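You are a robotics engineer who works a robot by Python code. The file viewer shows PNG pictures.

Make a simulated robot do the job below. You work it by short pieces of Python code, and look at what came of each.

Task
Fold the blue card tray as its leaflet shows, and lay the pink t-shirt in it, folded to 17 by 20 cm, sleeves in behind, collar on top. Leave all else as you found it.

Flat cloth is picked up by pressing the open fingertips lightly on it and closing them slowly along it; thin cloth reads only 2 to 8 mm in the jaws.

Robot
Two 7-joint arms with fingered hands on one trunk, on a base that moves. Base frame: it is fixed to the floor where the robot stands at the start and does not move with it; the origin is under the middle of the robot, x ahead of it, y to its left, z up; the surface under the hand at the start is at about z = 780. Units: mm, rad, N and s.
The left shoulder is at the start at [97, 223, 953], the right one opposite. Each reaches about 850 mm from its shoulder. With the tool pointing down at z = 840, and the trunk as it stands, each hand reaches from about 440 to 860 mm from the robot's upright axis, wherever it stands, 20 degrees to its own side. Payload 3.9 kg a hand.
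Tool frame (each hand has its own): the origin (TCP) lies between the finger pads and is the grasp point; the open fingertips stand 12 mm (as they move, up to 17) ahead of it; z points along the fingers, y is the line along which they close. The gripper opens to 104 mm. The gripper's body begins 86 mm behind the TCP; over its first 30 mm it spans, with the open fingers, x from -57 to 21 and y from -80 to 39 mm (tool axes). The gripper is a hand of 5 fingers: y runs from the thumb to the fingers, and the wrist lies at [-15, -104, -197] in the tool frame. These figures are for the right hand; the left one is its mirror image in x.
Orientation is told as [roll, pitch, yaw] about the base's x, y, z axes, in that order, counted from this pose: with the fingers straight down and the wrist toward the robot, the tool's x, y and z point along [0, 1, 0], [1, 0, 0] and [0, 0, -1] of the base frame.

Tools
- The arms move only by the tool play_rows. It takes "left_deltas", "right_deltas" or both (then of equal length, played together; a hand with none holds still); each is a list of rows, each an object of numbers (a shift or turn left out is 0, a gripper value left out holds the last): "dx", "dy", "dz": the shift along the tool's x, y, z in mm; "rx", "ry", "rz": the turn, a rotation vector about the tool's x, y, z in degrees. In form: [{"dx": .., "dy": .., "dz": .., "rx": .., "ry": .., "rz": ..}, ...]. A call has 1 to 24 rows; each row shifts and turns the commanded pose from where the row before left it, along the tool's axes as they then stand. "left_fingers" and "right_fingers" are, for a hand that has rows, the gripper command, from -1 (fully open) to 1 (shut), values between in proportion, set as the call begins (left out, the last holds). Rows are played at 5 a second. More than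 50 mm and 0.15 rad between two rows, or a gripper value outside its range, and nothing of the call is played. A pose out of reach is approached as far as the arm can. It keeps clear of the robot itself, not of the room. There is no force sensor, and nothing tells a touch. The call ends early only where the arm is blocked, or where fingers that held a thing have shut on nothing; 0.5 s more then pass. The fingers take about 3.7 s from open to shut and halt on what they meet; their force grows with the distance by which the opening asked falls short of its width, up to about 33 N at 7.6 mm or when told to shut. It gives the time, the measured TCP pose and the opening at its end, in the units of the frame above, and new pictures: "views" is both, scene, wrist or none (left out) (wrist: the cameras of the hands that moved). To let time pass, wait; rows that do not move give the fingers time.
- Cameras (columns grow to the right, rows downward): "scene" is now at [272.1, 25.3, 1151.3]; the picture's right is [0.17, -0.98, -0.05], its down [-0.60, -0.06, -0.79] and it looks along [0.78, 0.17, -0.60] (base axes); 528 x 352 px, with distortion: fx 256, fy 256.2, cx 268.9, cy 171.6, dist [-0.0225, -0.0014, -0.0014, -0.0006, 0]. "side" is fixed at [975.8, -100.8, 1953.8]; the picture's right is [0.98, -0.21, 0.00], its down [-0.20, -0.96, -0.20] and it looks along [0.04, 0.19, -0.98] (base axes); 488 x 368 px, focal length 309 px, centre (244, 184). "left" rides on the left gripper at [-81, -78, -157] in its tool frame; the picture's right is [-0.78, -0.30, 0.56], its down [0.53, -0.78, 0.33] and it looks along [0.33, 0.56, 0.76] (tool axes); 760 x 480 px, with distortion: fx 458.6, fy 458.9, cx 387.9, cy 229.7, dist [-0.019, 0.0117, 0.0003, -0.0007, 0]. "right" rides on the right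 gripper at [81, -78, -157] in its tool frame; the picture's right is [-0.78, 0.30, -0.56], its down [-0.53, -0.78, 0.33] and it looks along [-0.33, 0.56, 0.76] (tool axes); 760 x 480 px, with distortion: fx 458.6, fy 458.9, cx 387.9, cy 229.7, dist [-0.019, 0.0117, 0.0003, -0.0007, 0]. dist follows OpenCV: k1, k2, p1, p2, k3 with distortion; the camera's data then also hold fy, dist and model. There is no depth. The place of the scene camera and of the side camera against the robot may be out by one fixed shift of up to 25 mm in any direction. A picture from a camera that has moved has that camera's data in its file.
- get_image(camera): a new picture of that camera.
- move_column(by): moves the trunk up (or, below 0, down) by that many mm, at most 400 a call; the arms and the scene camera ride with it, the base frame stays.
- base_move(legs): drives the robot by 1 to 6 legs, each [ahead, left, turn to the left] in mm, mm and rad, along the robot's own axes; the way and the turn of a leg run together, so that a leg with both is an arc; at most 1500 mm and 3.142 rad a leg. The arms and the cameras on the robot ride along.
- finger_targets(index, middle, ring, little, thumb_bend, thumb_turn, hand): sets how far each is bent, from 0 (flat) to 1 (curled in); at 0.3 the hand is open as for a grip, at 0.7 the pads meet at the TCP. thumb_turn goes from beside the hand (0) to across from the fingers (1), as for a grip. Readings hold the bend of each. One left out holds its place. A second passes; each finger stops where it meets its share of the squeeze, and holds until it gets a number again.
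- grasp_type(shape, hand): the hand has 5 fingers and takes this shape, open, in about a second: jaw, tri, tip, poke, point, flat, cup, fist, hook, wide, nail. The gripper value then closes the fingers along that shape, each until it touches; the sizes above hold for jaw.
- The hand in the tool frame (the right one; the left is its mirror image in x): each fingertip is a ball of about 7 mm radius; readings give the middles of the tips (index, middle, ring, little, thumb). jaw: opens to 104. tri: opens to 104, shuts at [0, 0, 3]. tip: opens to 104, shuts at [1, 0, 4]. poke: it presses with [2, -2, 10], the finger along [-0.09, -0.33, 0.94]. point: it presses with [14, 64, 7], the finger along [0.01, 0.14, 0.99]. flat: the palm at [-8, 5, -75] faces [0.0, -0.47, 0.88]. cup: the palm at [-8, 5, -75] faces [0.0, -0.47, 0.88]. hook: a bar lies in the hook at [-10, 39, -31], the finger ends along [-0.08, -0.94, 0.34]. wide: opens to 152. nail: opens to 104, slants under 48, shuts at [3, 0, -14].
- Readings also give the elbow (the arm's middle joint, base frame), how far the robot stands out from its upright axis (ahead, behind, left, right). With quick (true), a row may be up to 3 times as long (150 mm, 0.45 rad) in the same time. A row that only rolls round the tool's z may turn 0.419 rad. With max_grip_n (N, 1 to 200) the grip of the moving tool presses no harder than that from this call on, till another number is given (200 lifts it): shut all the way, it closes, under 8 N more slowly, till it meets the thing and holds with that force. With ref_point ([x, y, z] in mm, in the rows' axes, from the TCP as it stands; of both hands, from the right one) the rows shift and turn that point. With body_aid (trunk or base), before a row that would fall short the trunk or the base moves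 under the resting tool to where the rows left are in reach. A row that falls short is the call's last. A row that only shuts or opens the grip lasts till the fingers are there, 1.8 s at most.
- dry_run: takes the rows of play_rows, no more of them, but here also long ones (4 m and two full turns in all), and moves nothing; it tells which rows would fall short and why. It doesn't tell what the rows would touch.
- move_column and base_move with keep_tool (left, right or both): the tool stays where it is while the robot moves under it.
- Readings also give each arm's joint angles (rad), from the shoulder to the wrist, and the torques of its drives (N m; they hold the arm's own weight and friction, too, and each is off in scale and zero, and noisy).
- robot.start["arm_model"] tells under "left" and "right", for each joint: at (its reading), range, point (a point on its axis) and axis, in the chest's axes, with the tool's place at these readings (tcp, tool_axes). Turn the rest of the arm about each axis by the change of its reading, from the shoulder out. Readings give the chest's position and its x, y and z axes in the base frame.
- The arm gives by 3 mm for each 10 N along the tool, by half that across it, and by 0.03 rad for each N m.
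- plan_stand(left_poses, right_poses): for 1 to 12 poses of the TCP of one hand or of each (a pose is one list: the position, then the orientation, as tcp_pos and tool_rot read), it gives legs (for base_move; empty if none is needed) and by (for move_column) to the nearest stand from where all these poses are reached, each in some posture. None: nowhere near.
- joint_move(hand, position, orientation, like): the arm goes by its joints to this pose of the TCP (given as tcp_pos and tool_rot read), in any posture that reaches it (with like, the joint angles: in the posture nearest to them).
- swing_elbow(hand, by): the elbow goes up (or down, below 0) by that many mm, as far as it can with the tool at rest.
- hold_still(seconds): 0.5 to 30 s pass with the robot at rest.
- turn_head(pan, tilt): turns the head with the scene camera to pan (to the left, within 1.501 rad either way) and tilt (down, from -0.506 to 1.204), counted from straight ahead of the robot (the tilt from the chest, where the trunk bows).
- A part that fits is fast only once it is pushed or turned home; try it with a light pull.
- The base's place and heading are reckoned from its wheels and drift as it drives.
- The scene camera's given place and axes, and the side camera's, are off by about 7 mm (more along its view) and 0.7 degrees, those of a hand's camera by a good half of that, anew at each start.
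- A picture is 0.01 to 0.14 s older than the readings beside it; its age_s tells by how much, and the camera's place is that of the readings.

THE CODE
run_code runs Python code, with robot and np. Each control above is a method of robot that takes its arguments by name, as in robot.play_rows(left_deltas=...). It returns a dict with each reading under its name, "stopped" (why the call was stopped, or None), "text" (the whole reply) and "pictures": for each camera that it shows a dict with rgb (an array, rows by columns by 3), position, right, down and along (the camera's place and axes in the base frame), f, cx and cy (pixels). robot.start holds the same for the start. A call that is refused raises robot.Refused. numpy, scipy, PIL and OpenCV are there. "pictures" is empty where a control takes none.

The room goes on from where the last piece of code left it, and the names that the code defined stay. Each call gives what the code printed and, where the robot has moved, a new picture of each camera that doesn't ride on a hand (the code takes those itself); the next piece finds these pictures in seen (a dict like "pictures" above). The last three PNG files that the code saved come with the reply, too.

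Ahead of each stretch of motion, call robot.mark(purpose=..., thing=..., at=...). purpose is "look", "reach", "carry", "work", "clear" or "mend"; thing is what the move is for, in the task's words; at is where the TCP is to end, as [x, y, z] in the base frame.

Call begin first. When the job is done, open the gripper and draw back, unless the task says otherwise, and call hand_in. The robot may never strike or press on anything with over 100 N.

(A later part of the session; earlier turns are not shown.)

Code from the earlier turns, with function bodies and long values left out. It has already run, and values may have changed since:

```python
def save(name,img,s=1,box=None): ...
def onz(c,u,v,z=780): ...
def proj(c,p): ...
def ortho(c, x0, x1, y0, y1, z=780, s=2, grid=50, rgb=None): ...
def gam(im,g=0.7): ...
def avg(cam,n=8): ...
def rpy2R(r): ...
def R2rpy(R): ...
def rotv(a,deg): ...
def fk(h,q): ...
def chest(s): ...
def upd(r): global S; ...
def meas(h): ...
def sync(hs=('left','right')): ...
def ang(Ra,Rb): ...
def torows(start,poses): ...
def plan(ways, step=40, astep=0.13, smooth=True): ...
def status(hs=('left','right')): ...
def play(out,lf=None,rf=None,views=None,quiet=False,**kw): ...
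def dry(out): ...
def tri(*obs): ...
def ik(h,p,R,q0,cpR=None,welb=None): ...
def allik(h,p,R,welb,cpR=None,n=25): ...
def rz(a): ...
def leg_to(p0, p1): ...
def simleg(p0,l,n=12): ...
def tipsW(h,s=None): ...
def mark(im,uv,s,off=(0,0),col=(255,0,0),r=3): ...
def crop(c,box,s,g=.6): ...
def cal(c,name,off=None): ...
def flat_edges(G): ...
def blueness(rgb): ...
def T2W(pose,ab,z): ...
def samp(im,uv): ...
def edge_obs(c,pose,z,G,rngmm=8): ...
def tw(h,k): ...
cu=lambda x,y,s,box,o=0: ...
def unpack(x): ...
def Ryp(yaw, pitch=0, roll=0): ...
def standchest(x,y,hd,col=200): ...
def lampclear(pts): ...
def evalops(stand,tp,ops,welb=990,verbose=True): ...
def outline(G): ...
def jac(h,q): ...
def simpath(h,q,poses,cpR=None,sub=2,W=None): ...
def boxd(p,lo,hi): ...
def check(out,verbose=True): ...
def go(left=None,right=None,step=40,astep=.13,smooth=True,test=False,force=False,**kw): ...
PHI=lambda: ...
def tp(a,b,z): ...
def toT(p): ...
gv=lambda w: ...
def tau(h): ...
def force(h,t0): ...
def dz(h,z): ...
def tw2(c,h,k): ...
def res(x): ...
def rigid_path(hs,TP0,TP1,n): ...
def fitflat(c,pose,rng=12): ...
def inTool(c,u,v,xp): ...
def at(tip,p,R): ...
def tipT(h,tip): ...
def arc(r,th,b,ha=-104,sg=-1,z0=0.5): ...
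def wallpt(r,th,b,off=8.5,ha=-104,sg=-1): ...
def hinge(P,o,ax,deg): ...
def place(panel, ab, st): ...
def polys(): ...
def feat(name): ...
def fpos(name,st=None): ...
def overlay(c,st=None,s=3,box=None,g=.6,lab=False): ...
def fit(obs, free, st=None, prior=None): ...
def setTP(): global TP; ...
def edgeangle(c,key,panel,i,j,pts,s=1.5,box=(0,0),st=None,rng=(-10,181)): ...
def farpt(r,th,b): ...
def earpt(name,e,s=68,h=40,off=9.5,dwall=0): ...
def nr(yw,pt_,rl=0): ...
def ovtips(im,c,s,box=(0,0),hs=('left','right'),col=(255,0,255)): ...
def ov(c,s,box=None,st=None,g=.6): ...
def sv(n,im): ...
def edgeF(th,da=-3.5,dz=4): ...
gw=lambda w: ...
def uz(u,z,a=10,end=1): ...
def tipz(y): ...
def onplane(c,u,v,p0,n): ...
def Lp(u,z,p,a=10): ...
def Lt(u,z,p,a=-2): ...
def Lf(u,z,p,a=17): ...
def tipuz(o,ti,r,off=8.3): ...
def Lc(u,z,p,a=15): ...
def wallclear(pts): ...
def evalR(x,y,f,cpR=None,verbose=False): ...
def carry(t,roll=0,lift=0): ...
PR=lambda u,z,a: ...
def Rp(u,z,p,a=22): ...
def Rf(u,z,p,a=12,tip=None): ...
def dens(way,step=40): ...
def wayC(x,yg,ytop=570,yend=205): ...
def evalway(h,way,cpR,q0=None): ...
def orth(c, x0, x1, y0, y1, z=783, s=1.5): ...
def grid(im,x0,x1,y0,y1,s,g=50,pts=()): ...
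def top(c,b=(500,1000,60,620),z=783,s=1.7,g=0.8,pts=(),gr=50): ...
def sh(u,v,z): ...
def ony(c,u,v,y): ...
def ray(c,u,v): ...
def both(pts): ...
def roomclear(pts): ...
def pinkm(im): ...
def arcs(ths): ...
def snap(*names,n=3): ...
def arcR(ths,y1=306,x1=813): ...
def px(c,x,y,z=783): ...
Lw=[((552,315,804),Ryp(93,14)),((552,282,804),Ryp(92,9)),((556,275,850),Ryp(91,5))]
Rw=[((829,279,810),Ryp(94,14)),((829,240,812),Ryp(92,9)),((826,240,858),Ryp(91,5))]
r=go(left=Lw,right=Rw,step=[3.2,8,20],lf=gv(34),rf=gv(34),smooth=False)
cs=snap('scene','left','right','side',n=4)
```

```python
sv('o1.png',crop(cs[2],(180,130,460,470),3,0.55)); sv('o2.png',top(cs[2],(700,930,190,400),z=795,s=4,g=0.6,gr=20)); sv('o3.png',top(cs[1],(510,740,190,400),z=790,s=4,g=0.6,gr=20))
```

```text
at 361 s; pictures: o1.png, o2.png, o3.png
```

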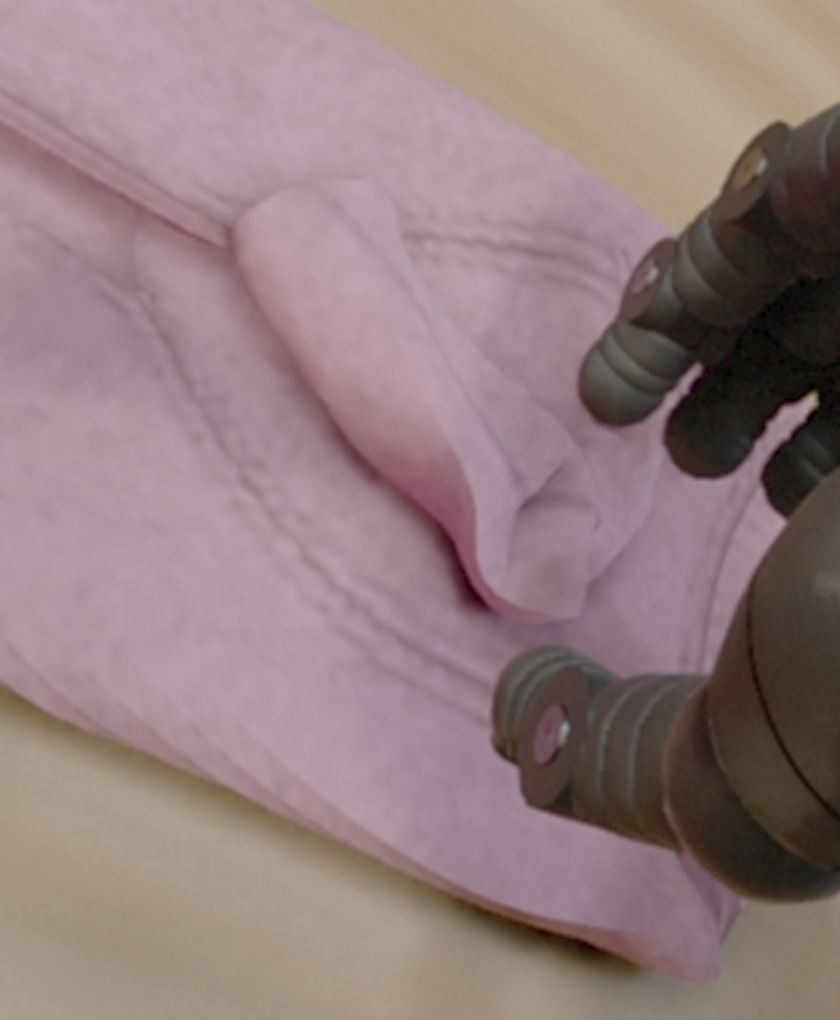

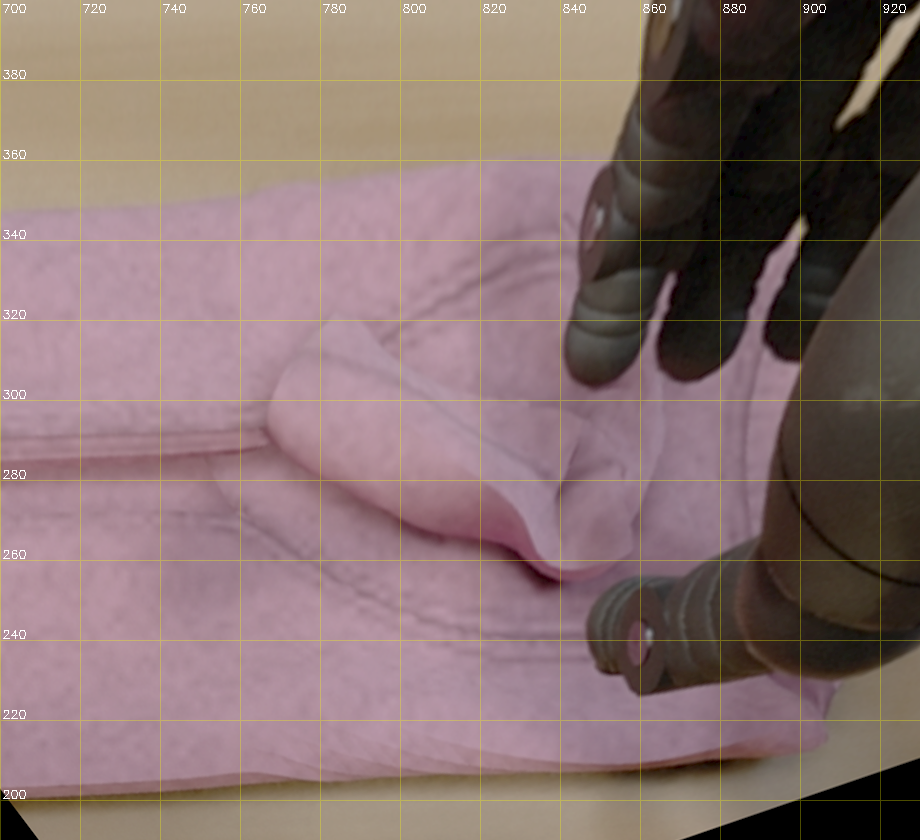

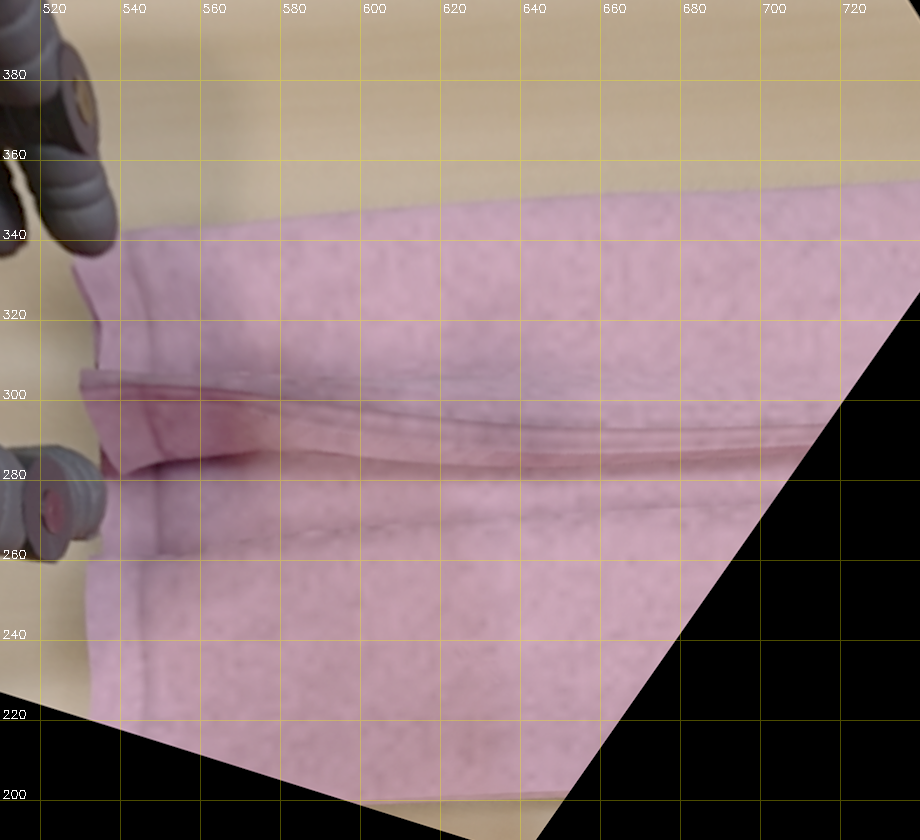

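```python
robot.mark(purpose='mend',thing='pink t-shirt, smooth out the doubled-back cuff',at=[803,313,795])
Rg=Ryp(92,0.5)
Lw=[((600,283,822),Rg),((600,283,803),Rg),((600,283,792.5),Rg)]
Rw=[((803,312,832),Ryp(92,-1)),((803,313,810),Ryp(92,-1)),((803,313,794),Ryp(92,-1))]
r=go(left=Lw,right=Rw,step=[28,12,5],lf=gv(36),rf=gv(22)); print(r['stopped'])
tl,tr=tipsW('left'),tipsW('right'); print(np.round(tl,1)[[0,1,4]],np.round(tr,1)[[0,1,4]])
cs=snap('scene','left','right','side',n=3)
sv('o1.png',np.hstack([gam(cs[1]['rgb'],0.7),gam(cs[2]['rgb'],0.7)]))
```

```text
check left 9 rows; least clearance desk 78 | limit j6 0.48 | err 0 | elbow z 911..926 end [374. -23. 911.]
 check right 9 rows; least clearance tray 40 | limit j6 0.40 | err 0 | elbow z 934..946 end [1061.   37.  934.]
left tcp [599.8 283.  795.3] rpy [-0.2 -0.9 92. ] err [-0.2  0.   2.8] 0.5deg w 36.8 elbow [370.0, -21.0, 912.0] q [0.6, 0.5, -0.79, 1.89, 0.25, -1.46, 0.87]
right tcp [804.4 313.7 798. ] rpy [-0.2  0.4 92.2] err [1.4 0.7 4. ] 0.7deg w 22.5 elbow [1064.0, 38.0, 935.0] q [0.79, 0.37, -0.97, 1.7, 0.3, -1.44, 0.92]
None
[[605.  308.3 791.6]
 [588.7 307.3 791.5]
 [601.  257.2 790.9]] [[797.6 330.8 794.4]
 [814.1 331.9 793.6]
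 [805.1 294.9 796.2]]
at 364 s; pictures: scene, side, o1.png
```

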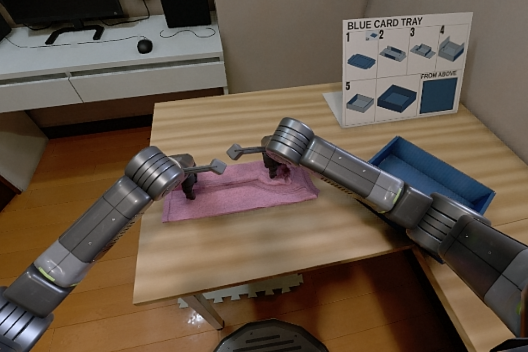

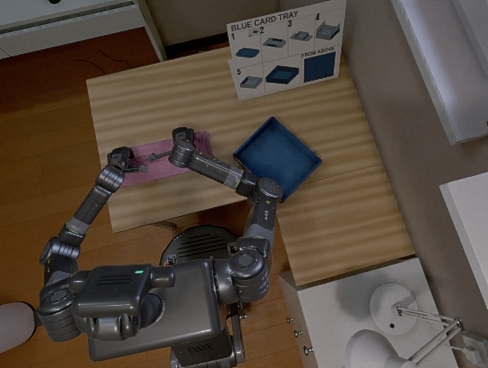

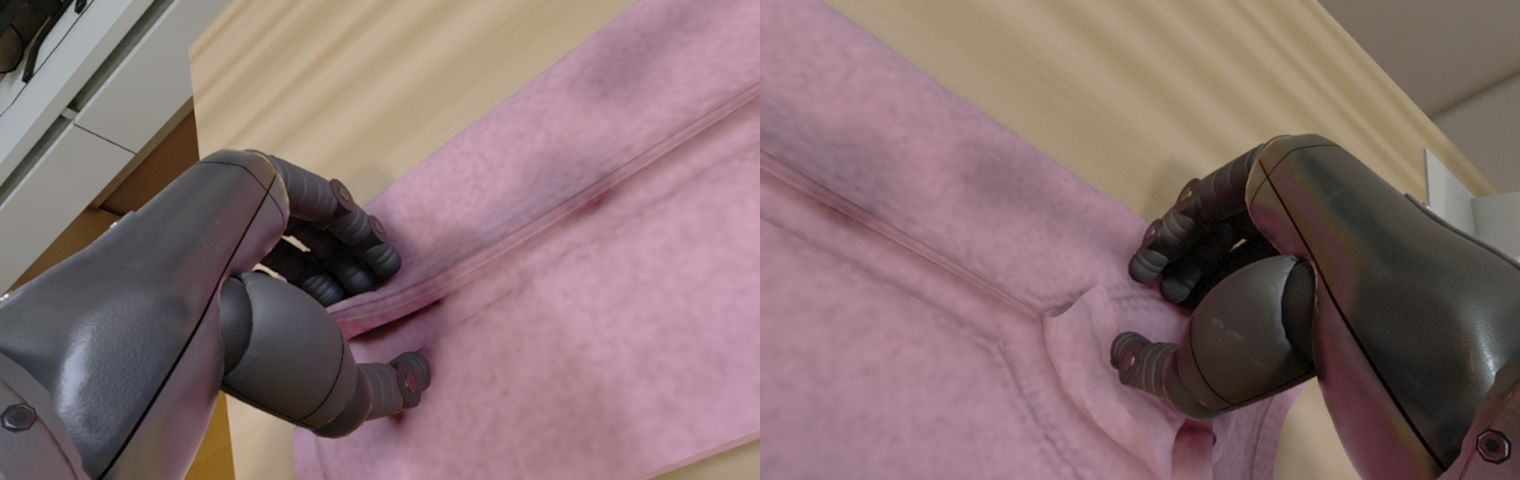

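```python
r=go(right=[((803,288,794),Ryp(92,-0.5))],step=2.8,rf=gv(72),smooth=False); print(r['stopped'])
tr=tipsW('right'); print(np.round(tr,1)[[0,1,4]])
cs=snap('scene','left','right','side',n=3)
sv('o1.png',np.hstack([gam(cs[1]['rgb'],0.7),gam(cs[2]['rgb'],0.7)])); sv('o3.png',crop(cs[0],(130,110,370,260),4,0.8))
```

```text
check right 9 rows; least clearance tray 36 | limit j6 0.53 | err 0 | elbow z 927..933 end [1070.   25.  927.]
right tcp [804.5 289.1 796.3] rpy [-0.4  0.  92.1] err [1.5 1.1 2.3] 0.6deg w 23.5 elbow [1071.0, 26.0, 927.0] q [0.75, 0.4, -0.98, 1.8, 0.27, -1.48, 0.96]
None
[[797.9 307.9 791.8]
 [814.9 309.  792.7]
 [804.3 273.5 793.9]]
at 367 s; pictures: scene, side, o1.png, o3.png
```

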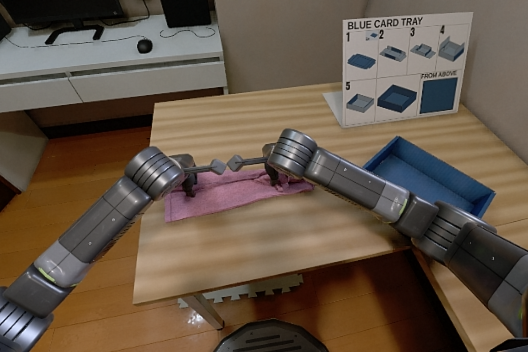

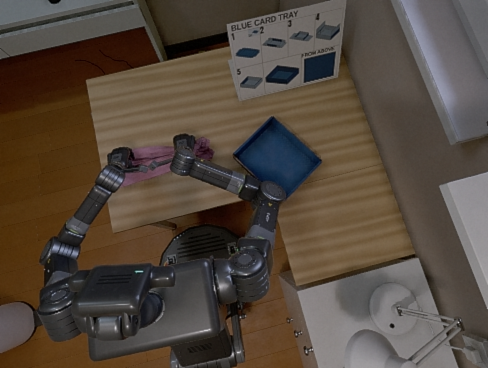

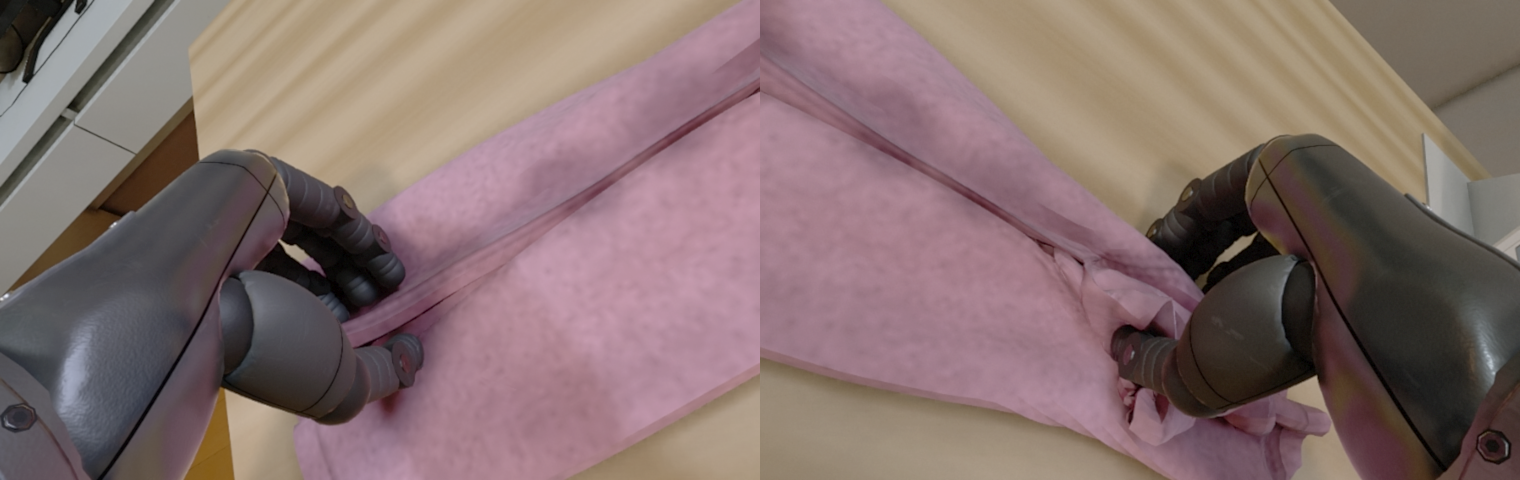

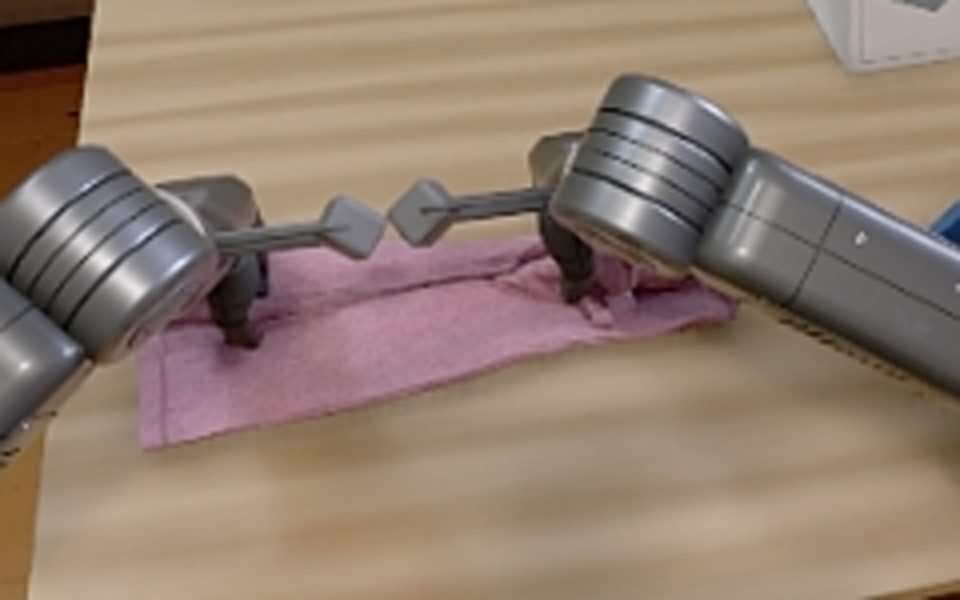

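```python
print(r['text'][:2500]); print(gv(72),gv(22),gv(36))
g=robot.get_image(camera='right'); print(g['text'][:1500])
```

```text
time_s: 366.5
left_tcp_pos: [599.9, 283.1, 794.3]
left_tool_rot: [-0.003, -0.016, 1.606]
left_width: 28.0
left_shape: jaw
left_bend: [0.61, 0.61, 0.62, 0.63, 0.61, 1.0]
left_fingertips: [[-5.9, 20.3, 2.1], [10.7, 19.8, 3.2], [28.4, 16.7, 1.1], [43.0, 18.7, -13.0], [-0.4, -14.9, 0.2]]
left_joint angles: [0.595, 0.497, -0.789, 1.888, 0.244, -1.456, 0.871]
left_joint torques: [7.8, 1.99, 3.02, 5.33, -0.26, 0.07, 0.06]
left_elbow: [370.0, -21.0, 912.0]
right_tcp_pos: [804.5, 289.1, 796.3]
right_tool_rot: [-0.007, 0.0, 1.607]
right_width: 23.5
right_shape: jaw
right_bend: [0.61, 0.61, 0.64, 0.66, 0.62, 1.0]
right_fingertips: [[5.9, 19.0, 4.5], [-11.1, 19.5, 3.7], [-27.8, 14.3, 1.2], [-43.2, 15.1, -12.5], [0.8, -15.6, 2.4]]
right_joint angles: [0.749, 0.398, -0.981, 1.798, 0.267, -1.482, 0.962]
right_joint torques: [9.76, 2.64, 4.4, 3.53, -0.19, 0.1, -0.11]
right_elbow: [1071.0, 26.0, 927.0]
right joints allow a turn about the tool's z of: [0.873, -3.665]
trunk travel left (down, up): [-273.0, 118.0]
robot x, y, heading: [738.3, -207.4, 1.579]
stands out: [560.0, 380.0, 440.0, 410.0]
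chest position: [738.2, -222.2, 1158.3]
chest axes: [[-0.0067, 0.9986, -0.0526], [-1.0, -0.0068, -0.0003], [-0.0006, 0.0526, 0.9986]]
head pan, tilt: [-0.148, 0.848]
-0.3846153846153846 0.5769230769230769 0.3076923076923077
taken
at 367 s; pictures: none, as the robot has not moved
```

```python
cs=snap('scene','left','right','side',n=4)
sv('o1.png',crop(cs[2],(200,130,620,480),2.6,0.6)); sv('o2.png',crop(cs[1],(250,130,670,480),2.6,0.6)); sv('o3.png',top(cs[3],(500,960,160,440),s=2.2,g=0.6))
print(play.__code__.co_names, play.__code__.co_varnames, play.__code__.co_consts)
```

```text
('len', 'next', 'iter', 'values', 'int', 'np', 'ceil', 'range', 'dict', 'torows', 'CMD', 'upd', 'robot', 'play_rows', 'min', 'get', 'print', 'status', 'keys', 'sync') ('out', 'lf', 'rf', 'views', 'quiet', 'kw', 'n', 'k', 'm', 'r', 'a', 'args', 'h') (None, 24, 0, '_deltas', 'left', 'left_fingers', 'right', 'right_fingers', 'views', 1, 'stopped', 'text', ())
at 367 s; pictures: o1.png, o2.png, o3.png
```

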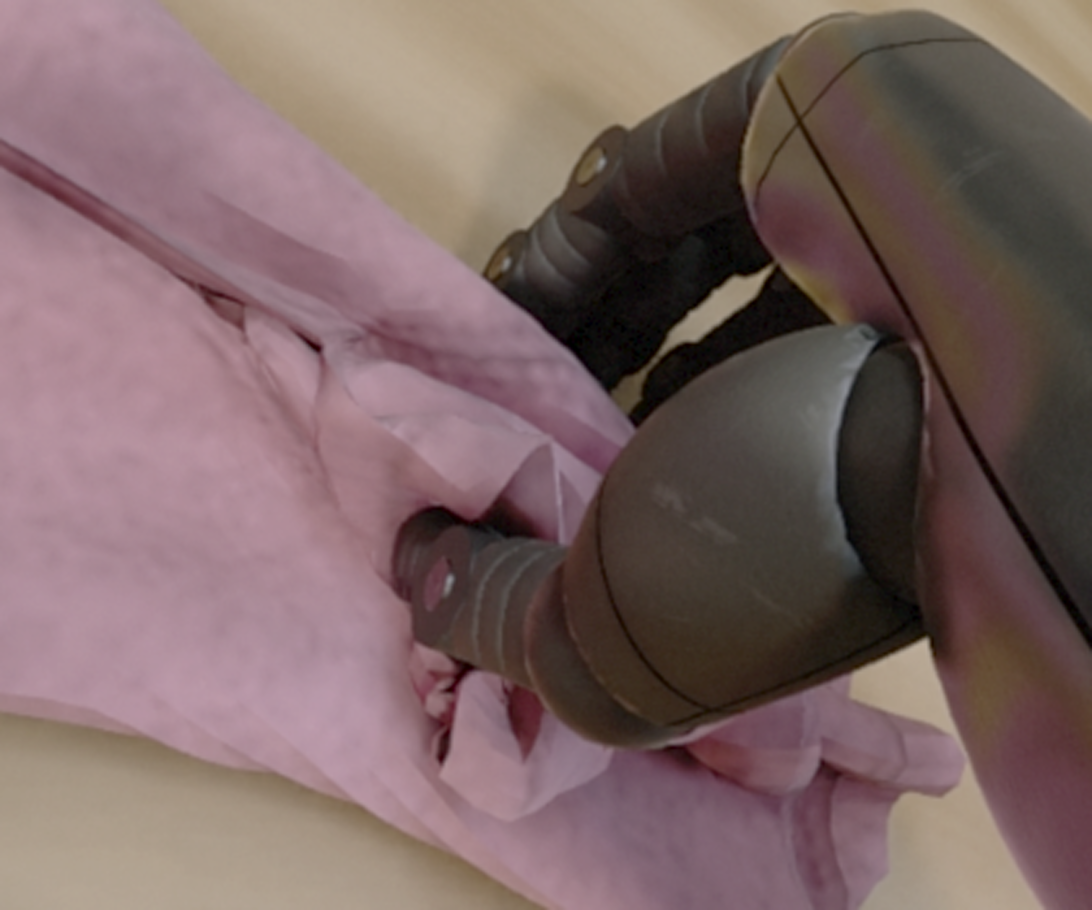

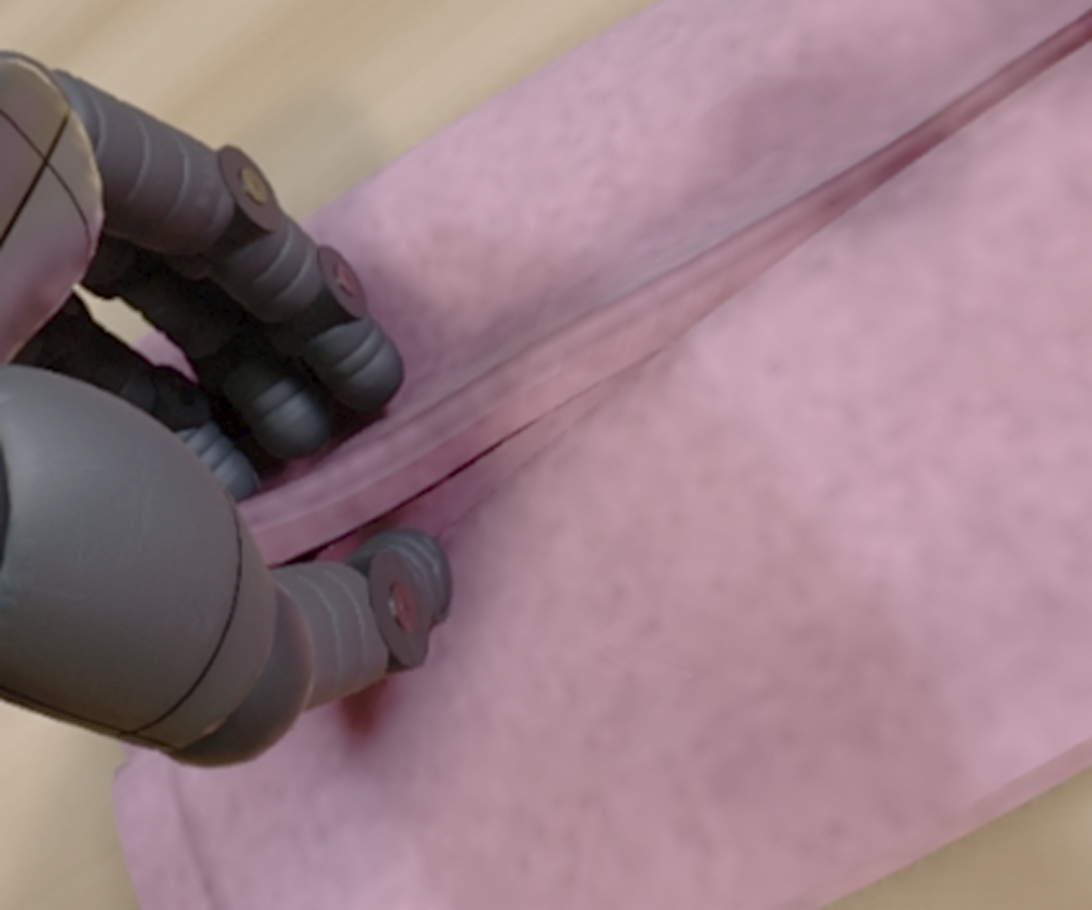

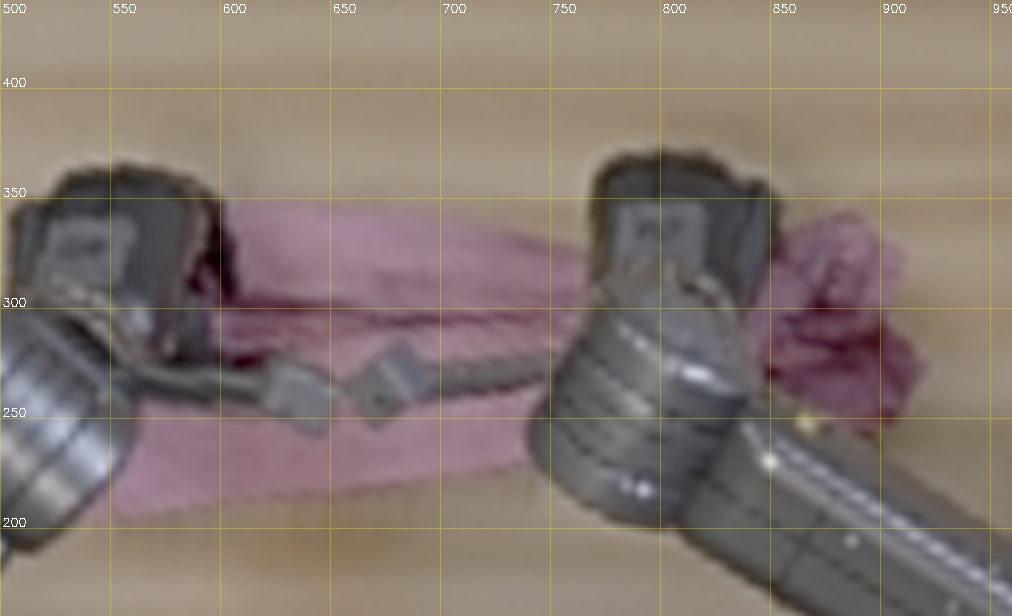

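```python
robot.mark(purpose='mend',thing='pink t-shirt, lift off the bunched cloth',at=[815,290,850])
r=go(left=[((600,283,806),None),((590,283,850),None)],right=[((803,288,808),None),((815,290,850),None)],step=[4,12],smooth=False); print(r['stopped'])
cs=snap('scene','left','right','side',n=3)
sv('o1.png',np.hstack([gam(cs[1]['rgb'],0.7),gam(cs[2]['rgb'],0.7)])); sv('o3.png',crop(cs[0],(130,110,370,260),4,0.8)); sv('o2.png',top(cs[3],(500,960,160,440),s=2.2,g=0.6))
```

```text
check left 8 rows; least clearance desk 81 | limit j6 0.42 | err 0 | elbow z 913..930 end [365.  -4. 930.]
 check right 8 rows; least clearance tray 36 | limit j6 0.41 | err 0 | elbow z 927..945 end [1077.   41.  945.]
left tcp [589.8 283.  850.8] rpy [-0.2 -0.8 92. ] err [-0.2  0.   0.8] 0.3deg w 36.0 elbow [364.0, -4.0, 928.0] q [0.67, 0.52, -0.73, 1.98, 0.34, -1.6, 0.84]
right tcp [815.5 288.9 851.2] rpy [-0.4  0.1 92.1] err [ 0.5 -1.1  1.2] 0.6deg w 19.5 elbow [1080.0, 41.0, 947.0] q [0.83, 0.42, -0.93, 1.89, 0.36, -1.61, 0.94]
None
at 370 s; pictures: scene, side, o1.png, o3.png, o2.png
```

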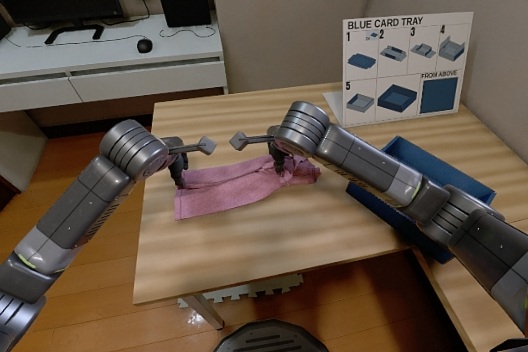

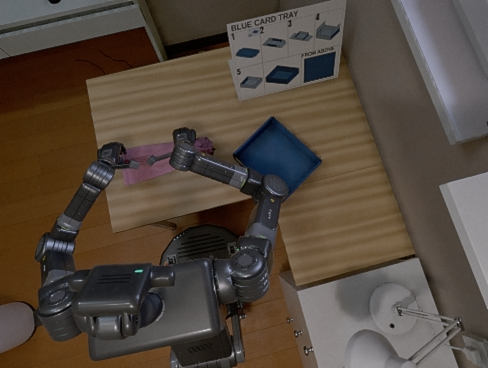

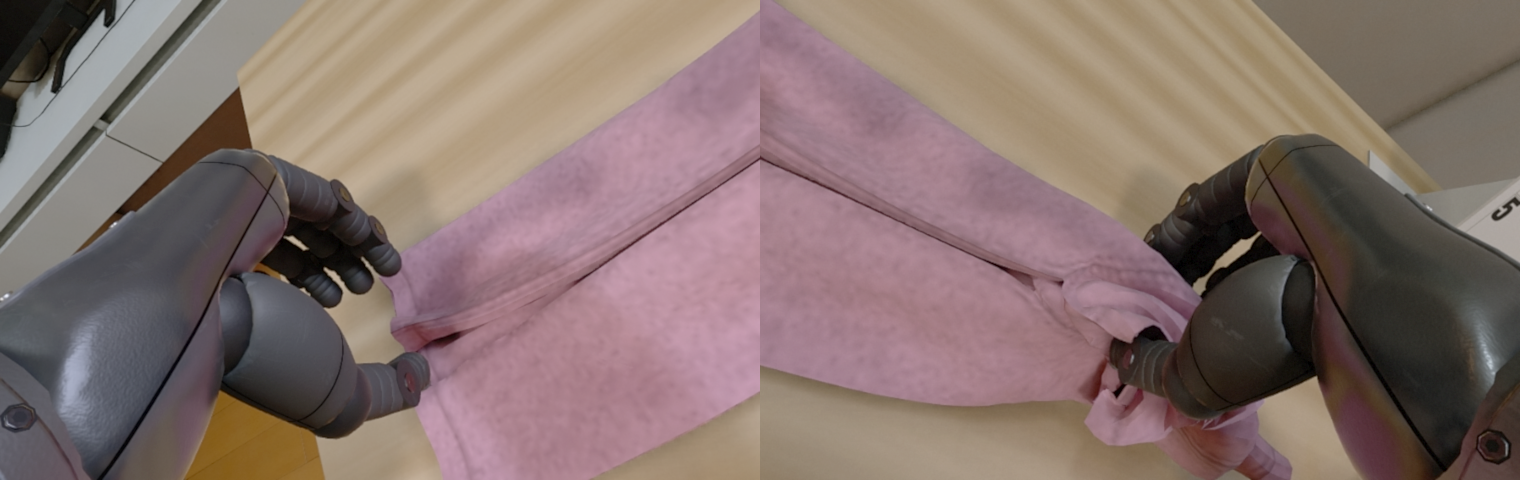

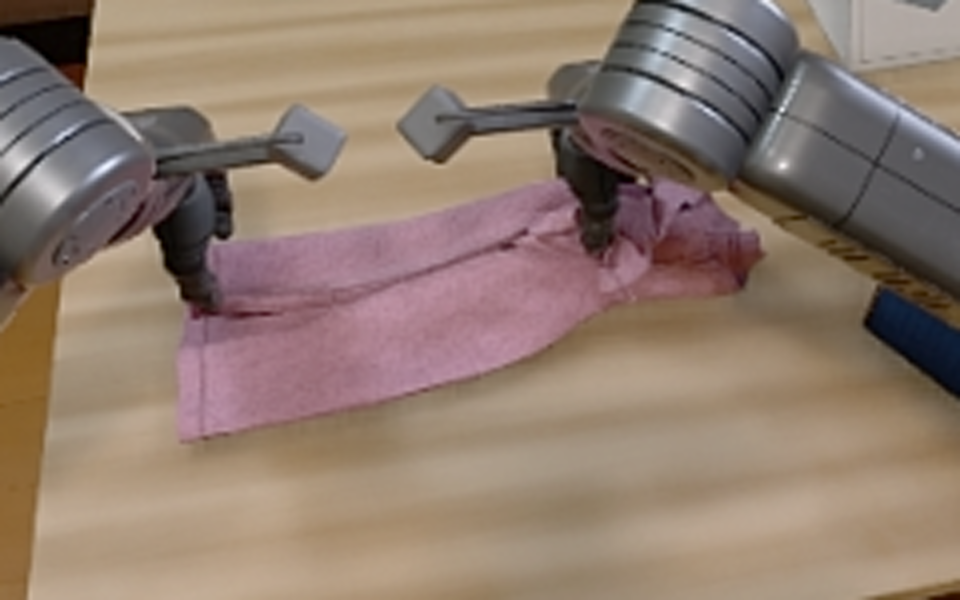

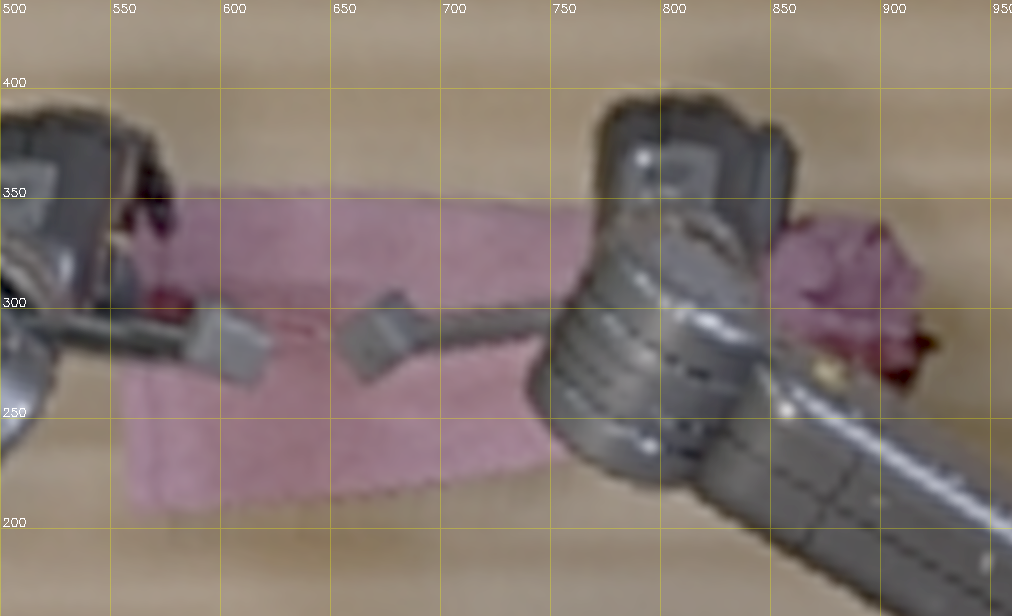

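```python
r=robot.play_rows(right_deltas=[{}],right_fingers=-1); upd(r); print(r['stopped'],r['time_s'],r['right_width'],r['right_bend'],r['right_fingertips'],r['right_joint torques'])
print(r['text'][:300])
cs=snap('scene','left','right','side',n=3)
sv('o1.png',crop(cs[2],(200,130,620,480),2.6,0.6)); sv('o3.png',crop(cs[0],(130,110,370,260),4,0.8))
```

```text
None 370.9 97.5 [0.31, 0.3, 0.31, 0.34, 0.33, 0.97] [[5.7, 57.3, 2.9], [-11.3, 59.5, 3.7], [-28.2, 58.9, 1.2], [-42.9, 53.1, -16.8], [0.0, -59.1, 2.4]] [12.69, 2.14, 6.78, 4.12, -0.55, 0.63, -0.05]
time_s: 370.9
left_tcp_pos: [589.7, 282.9, 850.6]
left_tool_rot: [-0.003, -0.014, 1.606]
left_width: 36.0
left_shape: jaw
left_bend: [0.57, 0.56, 0.56, 0.56, 0.56, 1.0]
left_fingertips: [[-5.8, 25.3, 4.3], [10.4, 24.7, 3.4], [28.2, 26.2, 0.9], [43.4, 27.1, -12.0], [0.6, -26.1, 4.1]]
left_joint angle
at 373 s; pictures: scene, side, o1.png, o3.png
```

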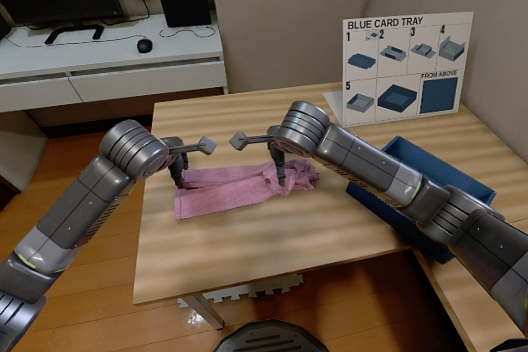

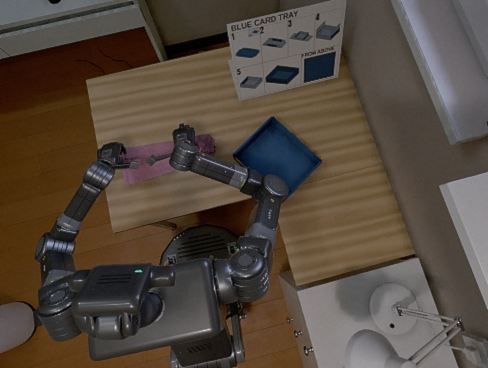

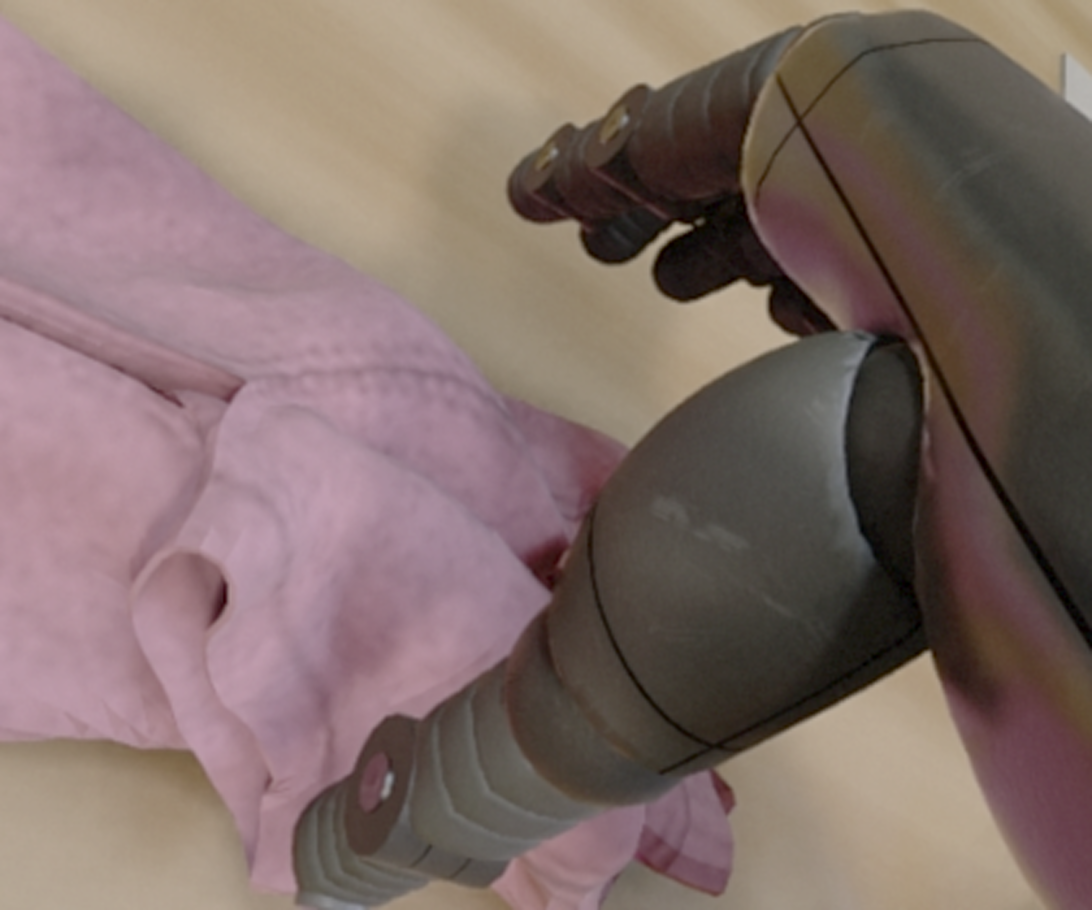

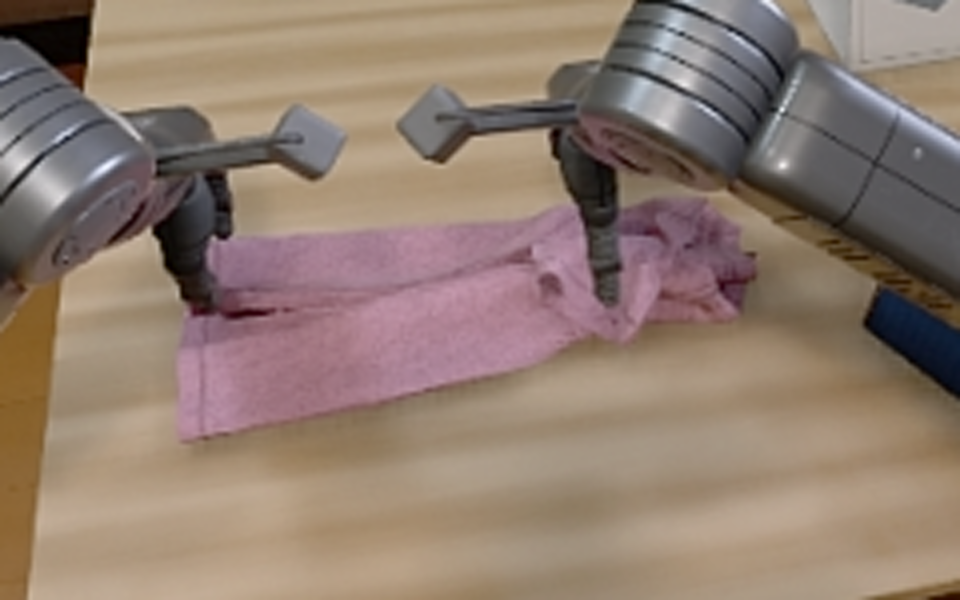

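```python
robot.mark(purpose='mend',thing='pink t-shirt, draw the hand clear of the heap',at=[870,345,915])
r=go(right=[((818,292,880),None),((870,345,915),Ryp(92,0))],step=25,rf=gv(44)); print(r['stopped'])
cs=snap('scene','left','right','side',n=5)
sv('o1.png',crop(cs[2],(60,130,560,480),2.2,0.6)); sv('o3.png',crop(cs[0],(150,120,340,240),5.5,0.8)); sv('o2.png',top(cs[3],(500,960,160,440),s=2.2,g=0.6))
```

```text
check right 6 rows; least clearance tray 51 | limit j6 0.33 | err 0 | elbow z 952..986 end [1099.   64.  986.]
right tcp [870.7 344.  917.3] rpy [-0.4 -0.2 92.2] err [ 0.7 -1.   2.3] 0.5deg w 40.2 elbow [1101.0, 63.0, 989.0] q [0.97, 0.49, -0.81, 1.78, 0.54, -1.6, 0.78]
None
at 375 s; pictures: scene, side, o1.png, o3.png, o2.png
```

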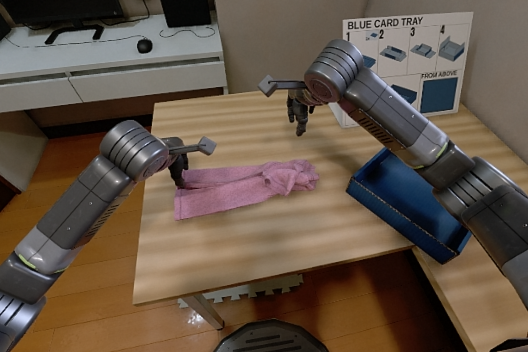

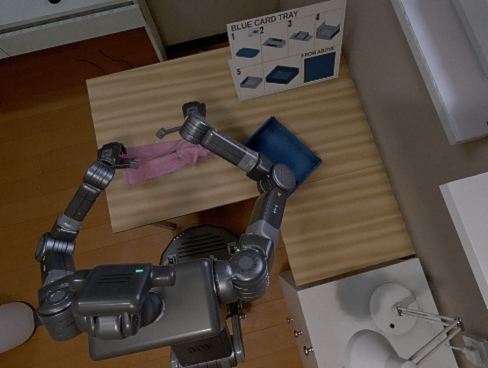

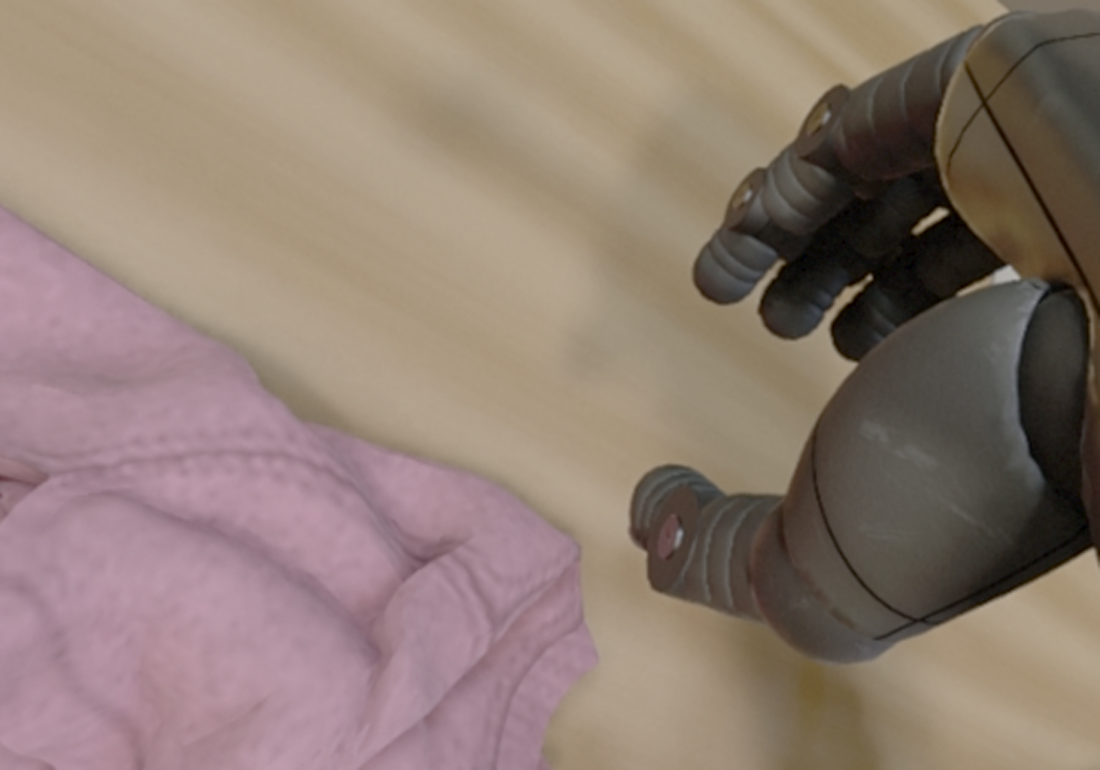

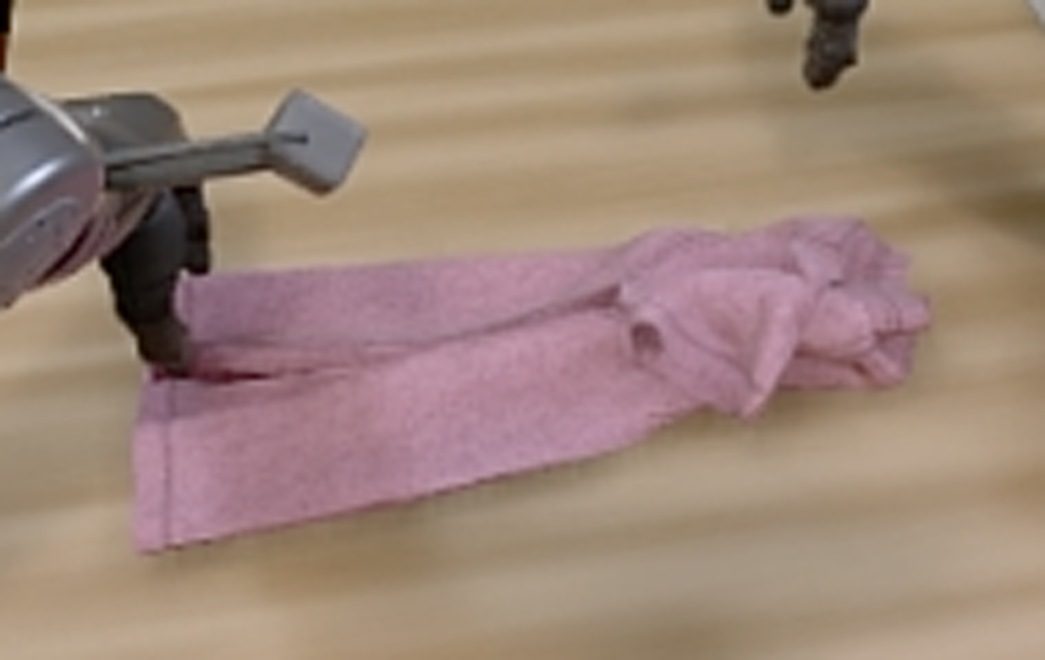

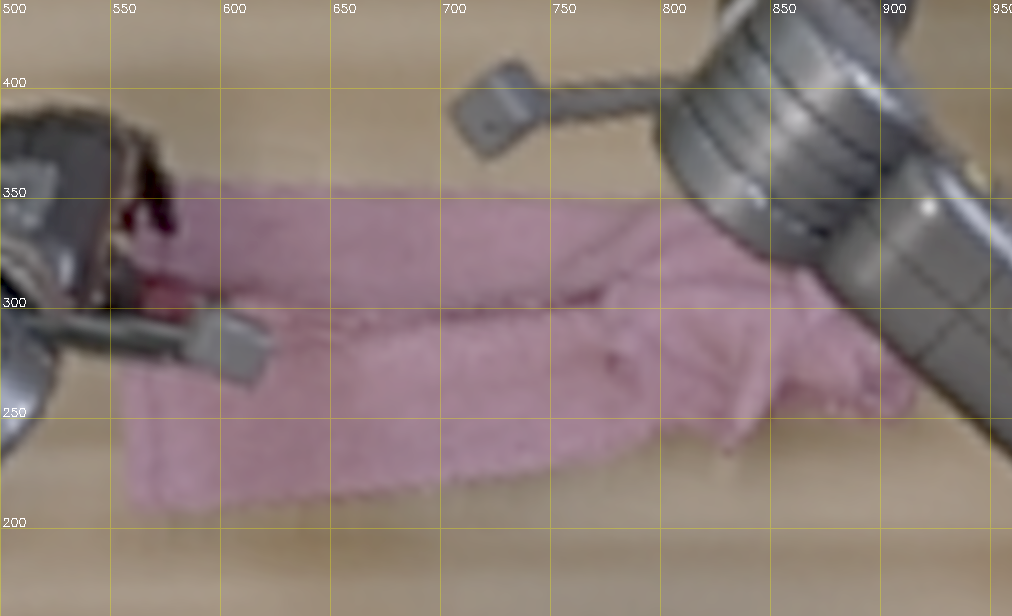

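```python
sv('o1.png',crop(cs[1],(360,220,600,440),4.5,0.5)); sv('o2.png',crop(cs[0],(250,145,330,205),13,0.8)); sv('o3.png',crop(cs[3],(165,130,225,180),17,0.6))
print(cs[1]['position'].round(0),cs[0]['position'].round(0),cs[3]['position'].round(0))
```

```text
[ 676.  205. 1009.] [ 736. -111. 1323.] [ 972. -105. 1951.]
at 375 s; pictures: o1.png, o2.png, o3.png
```

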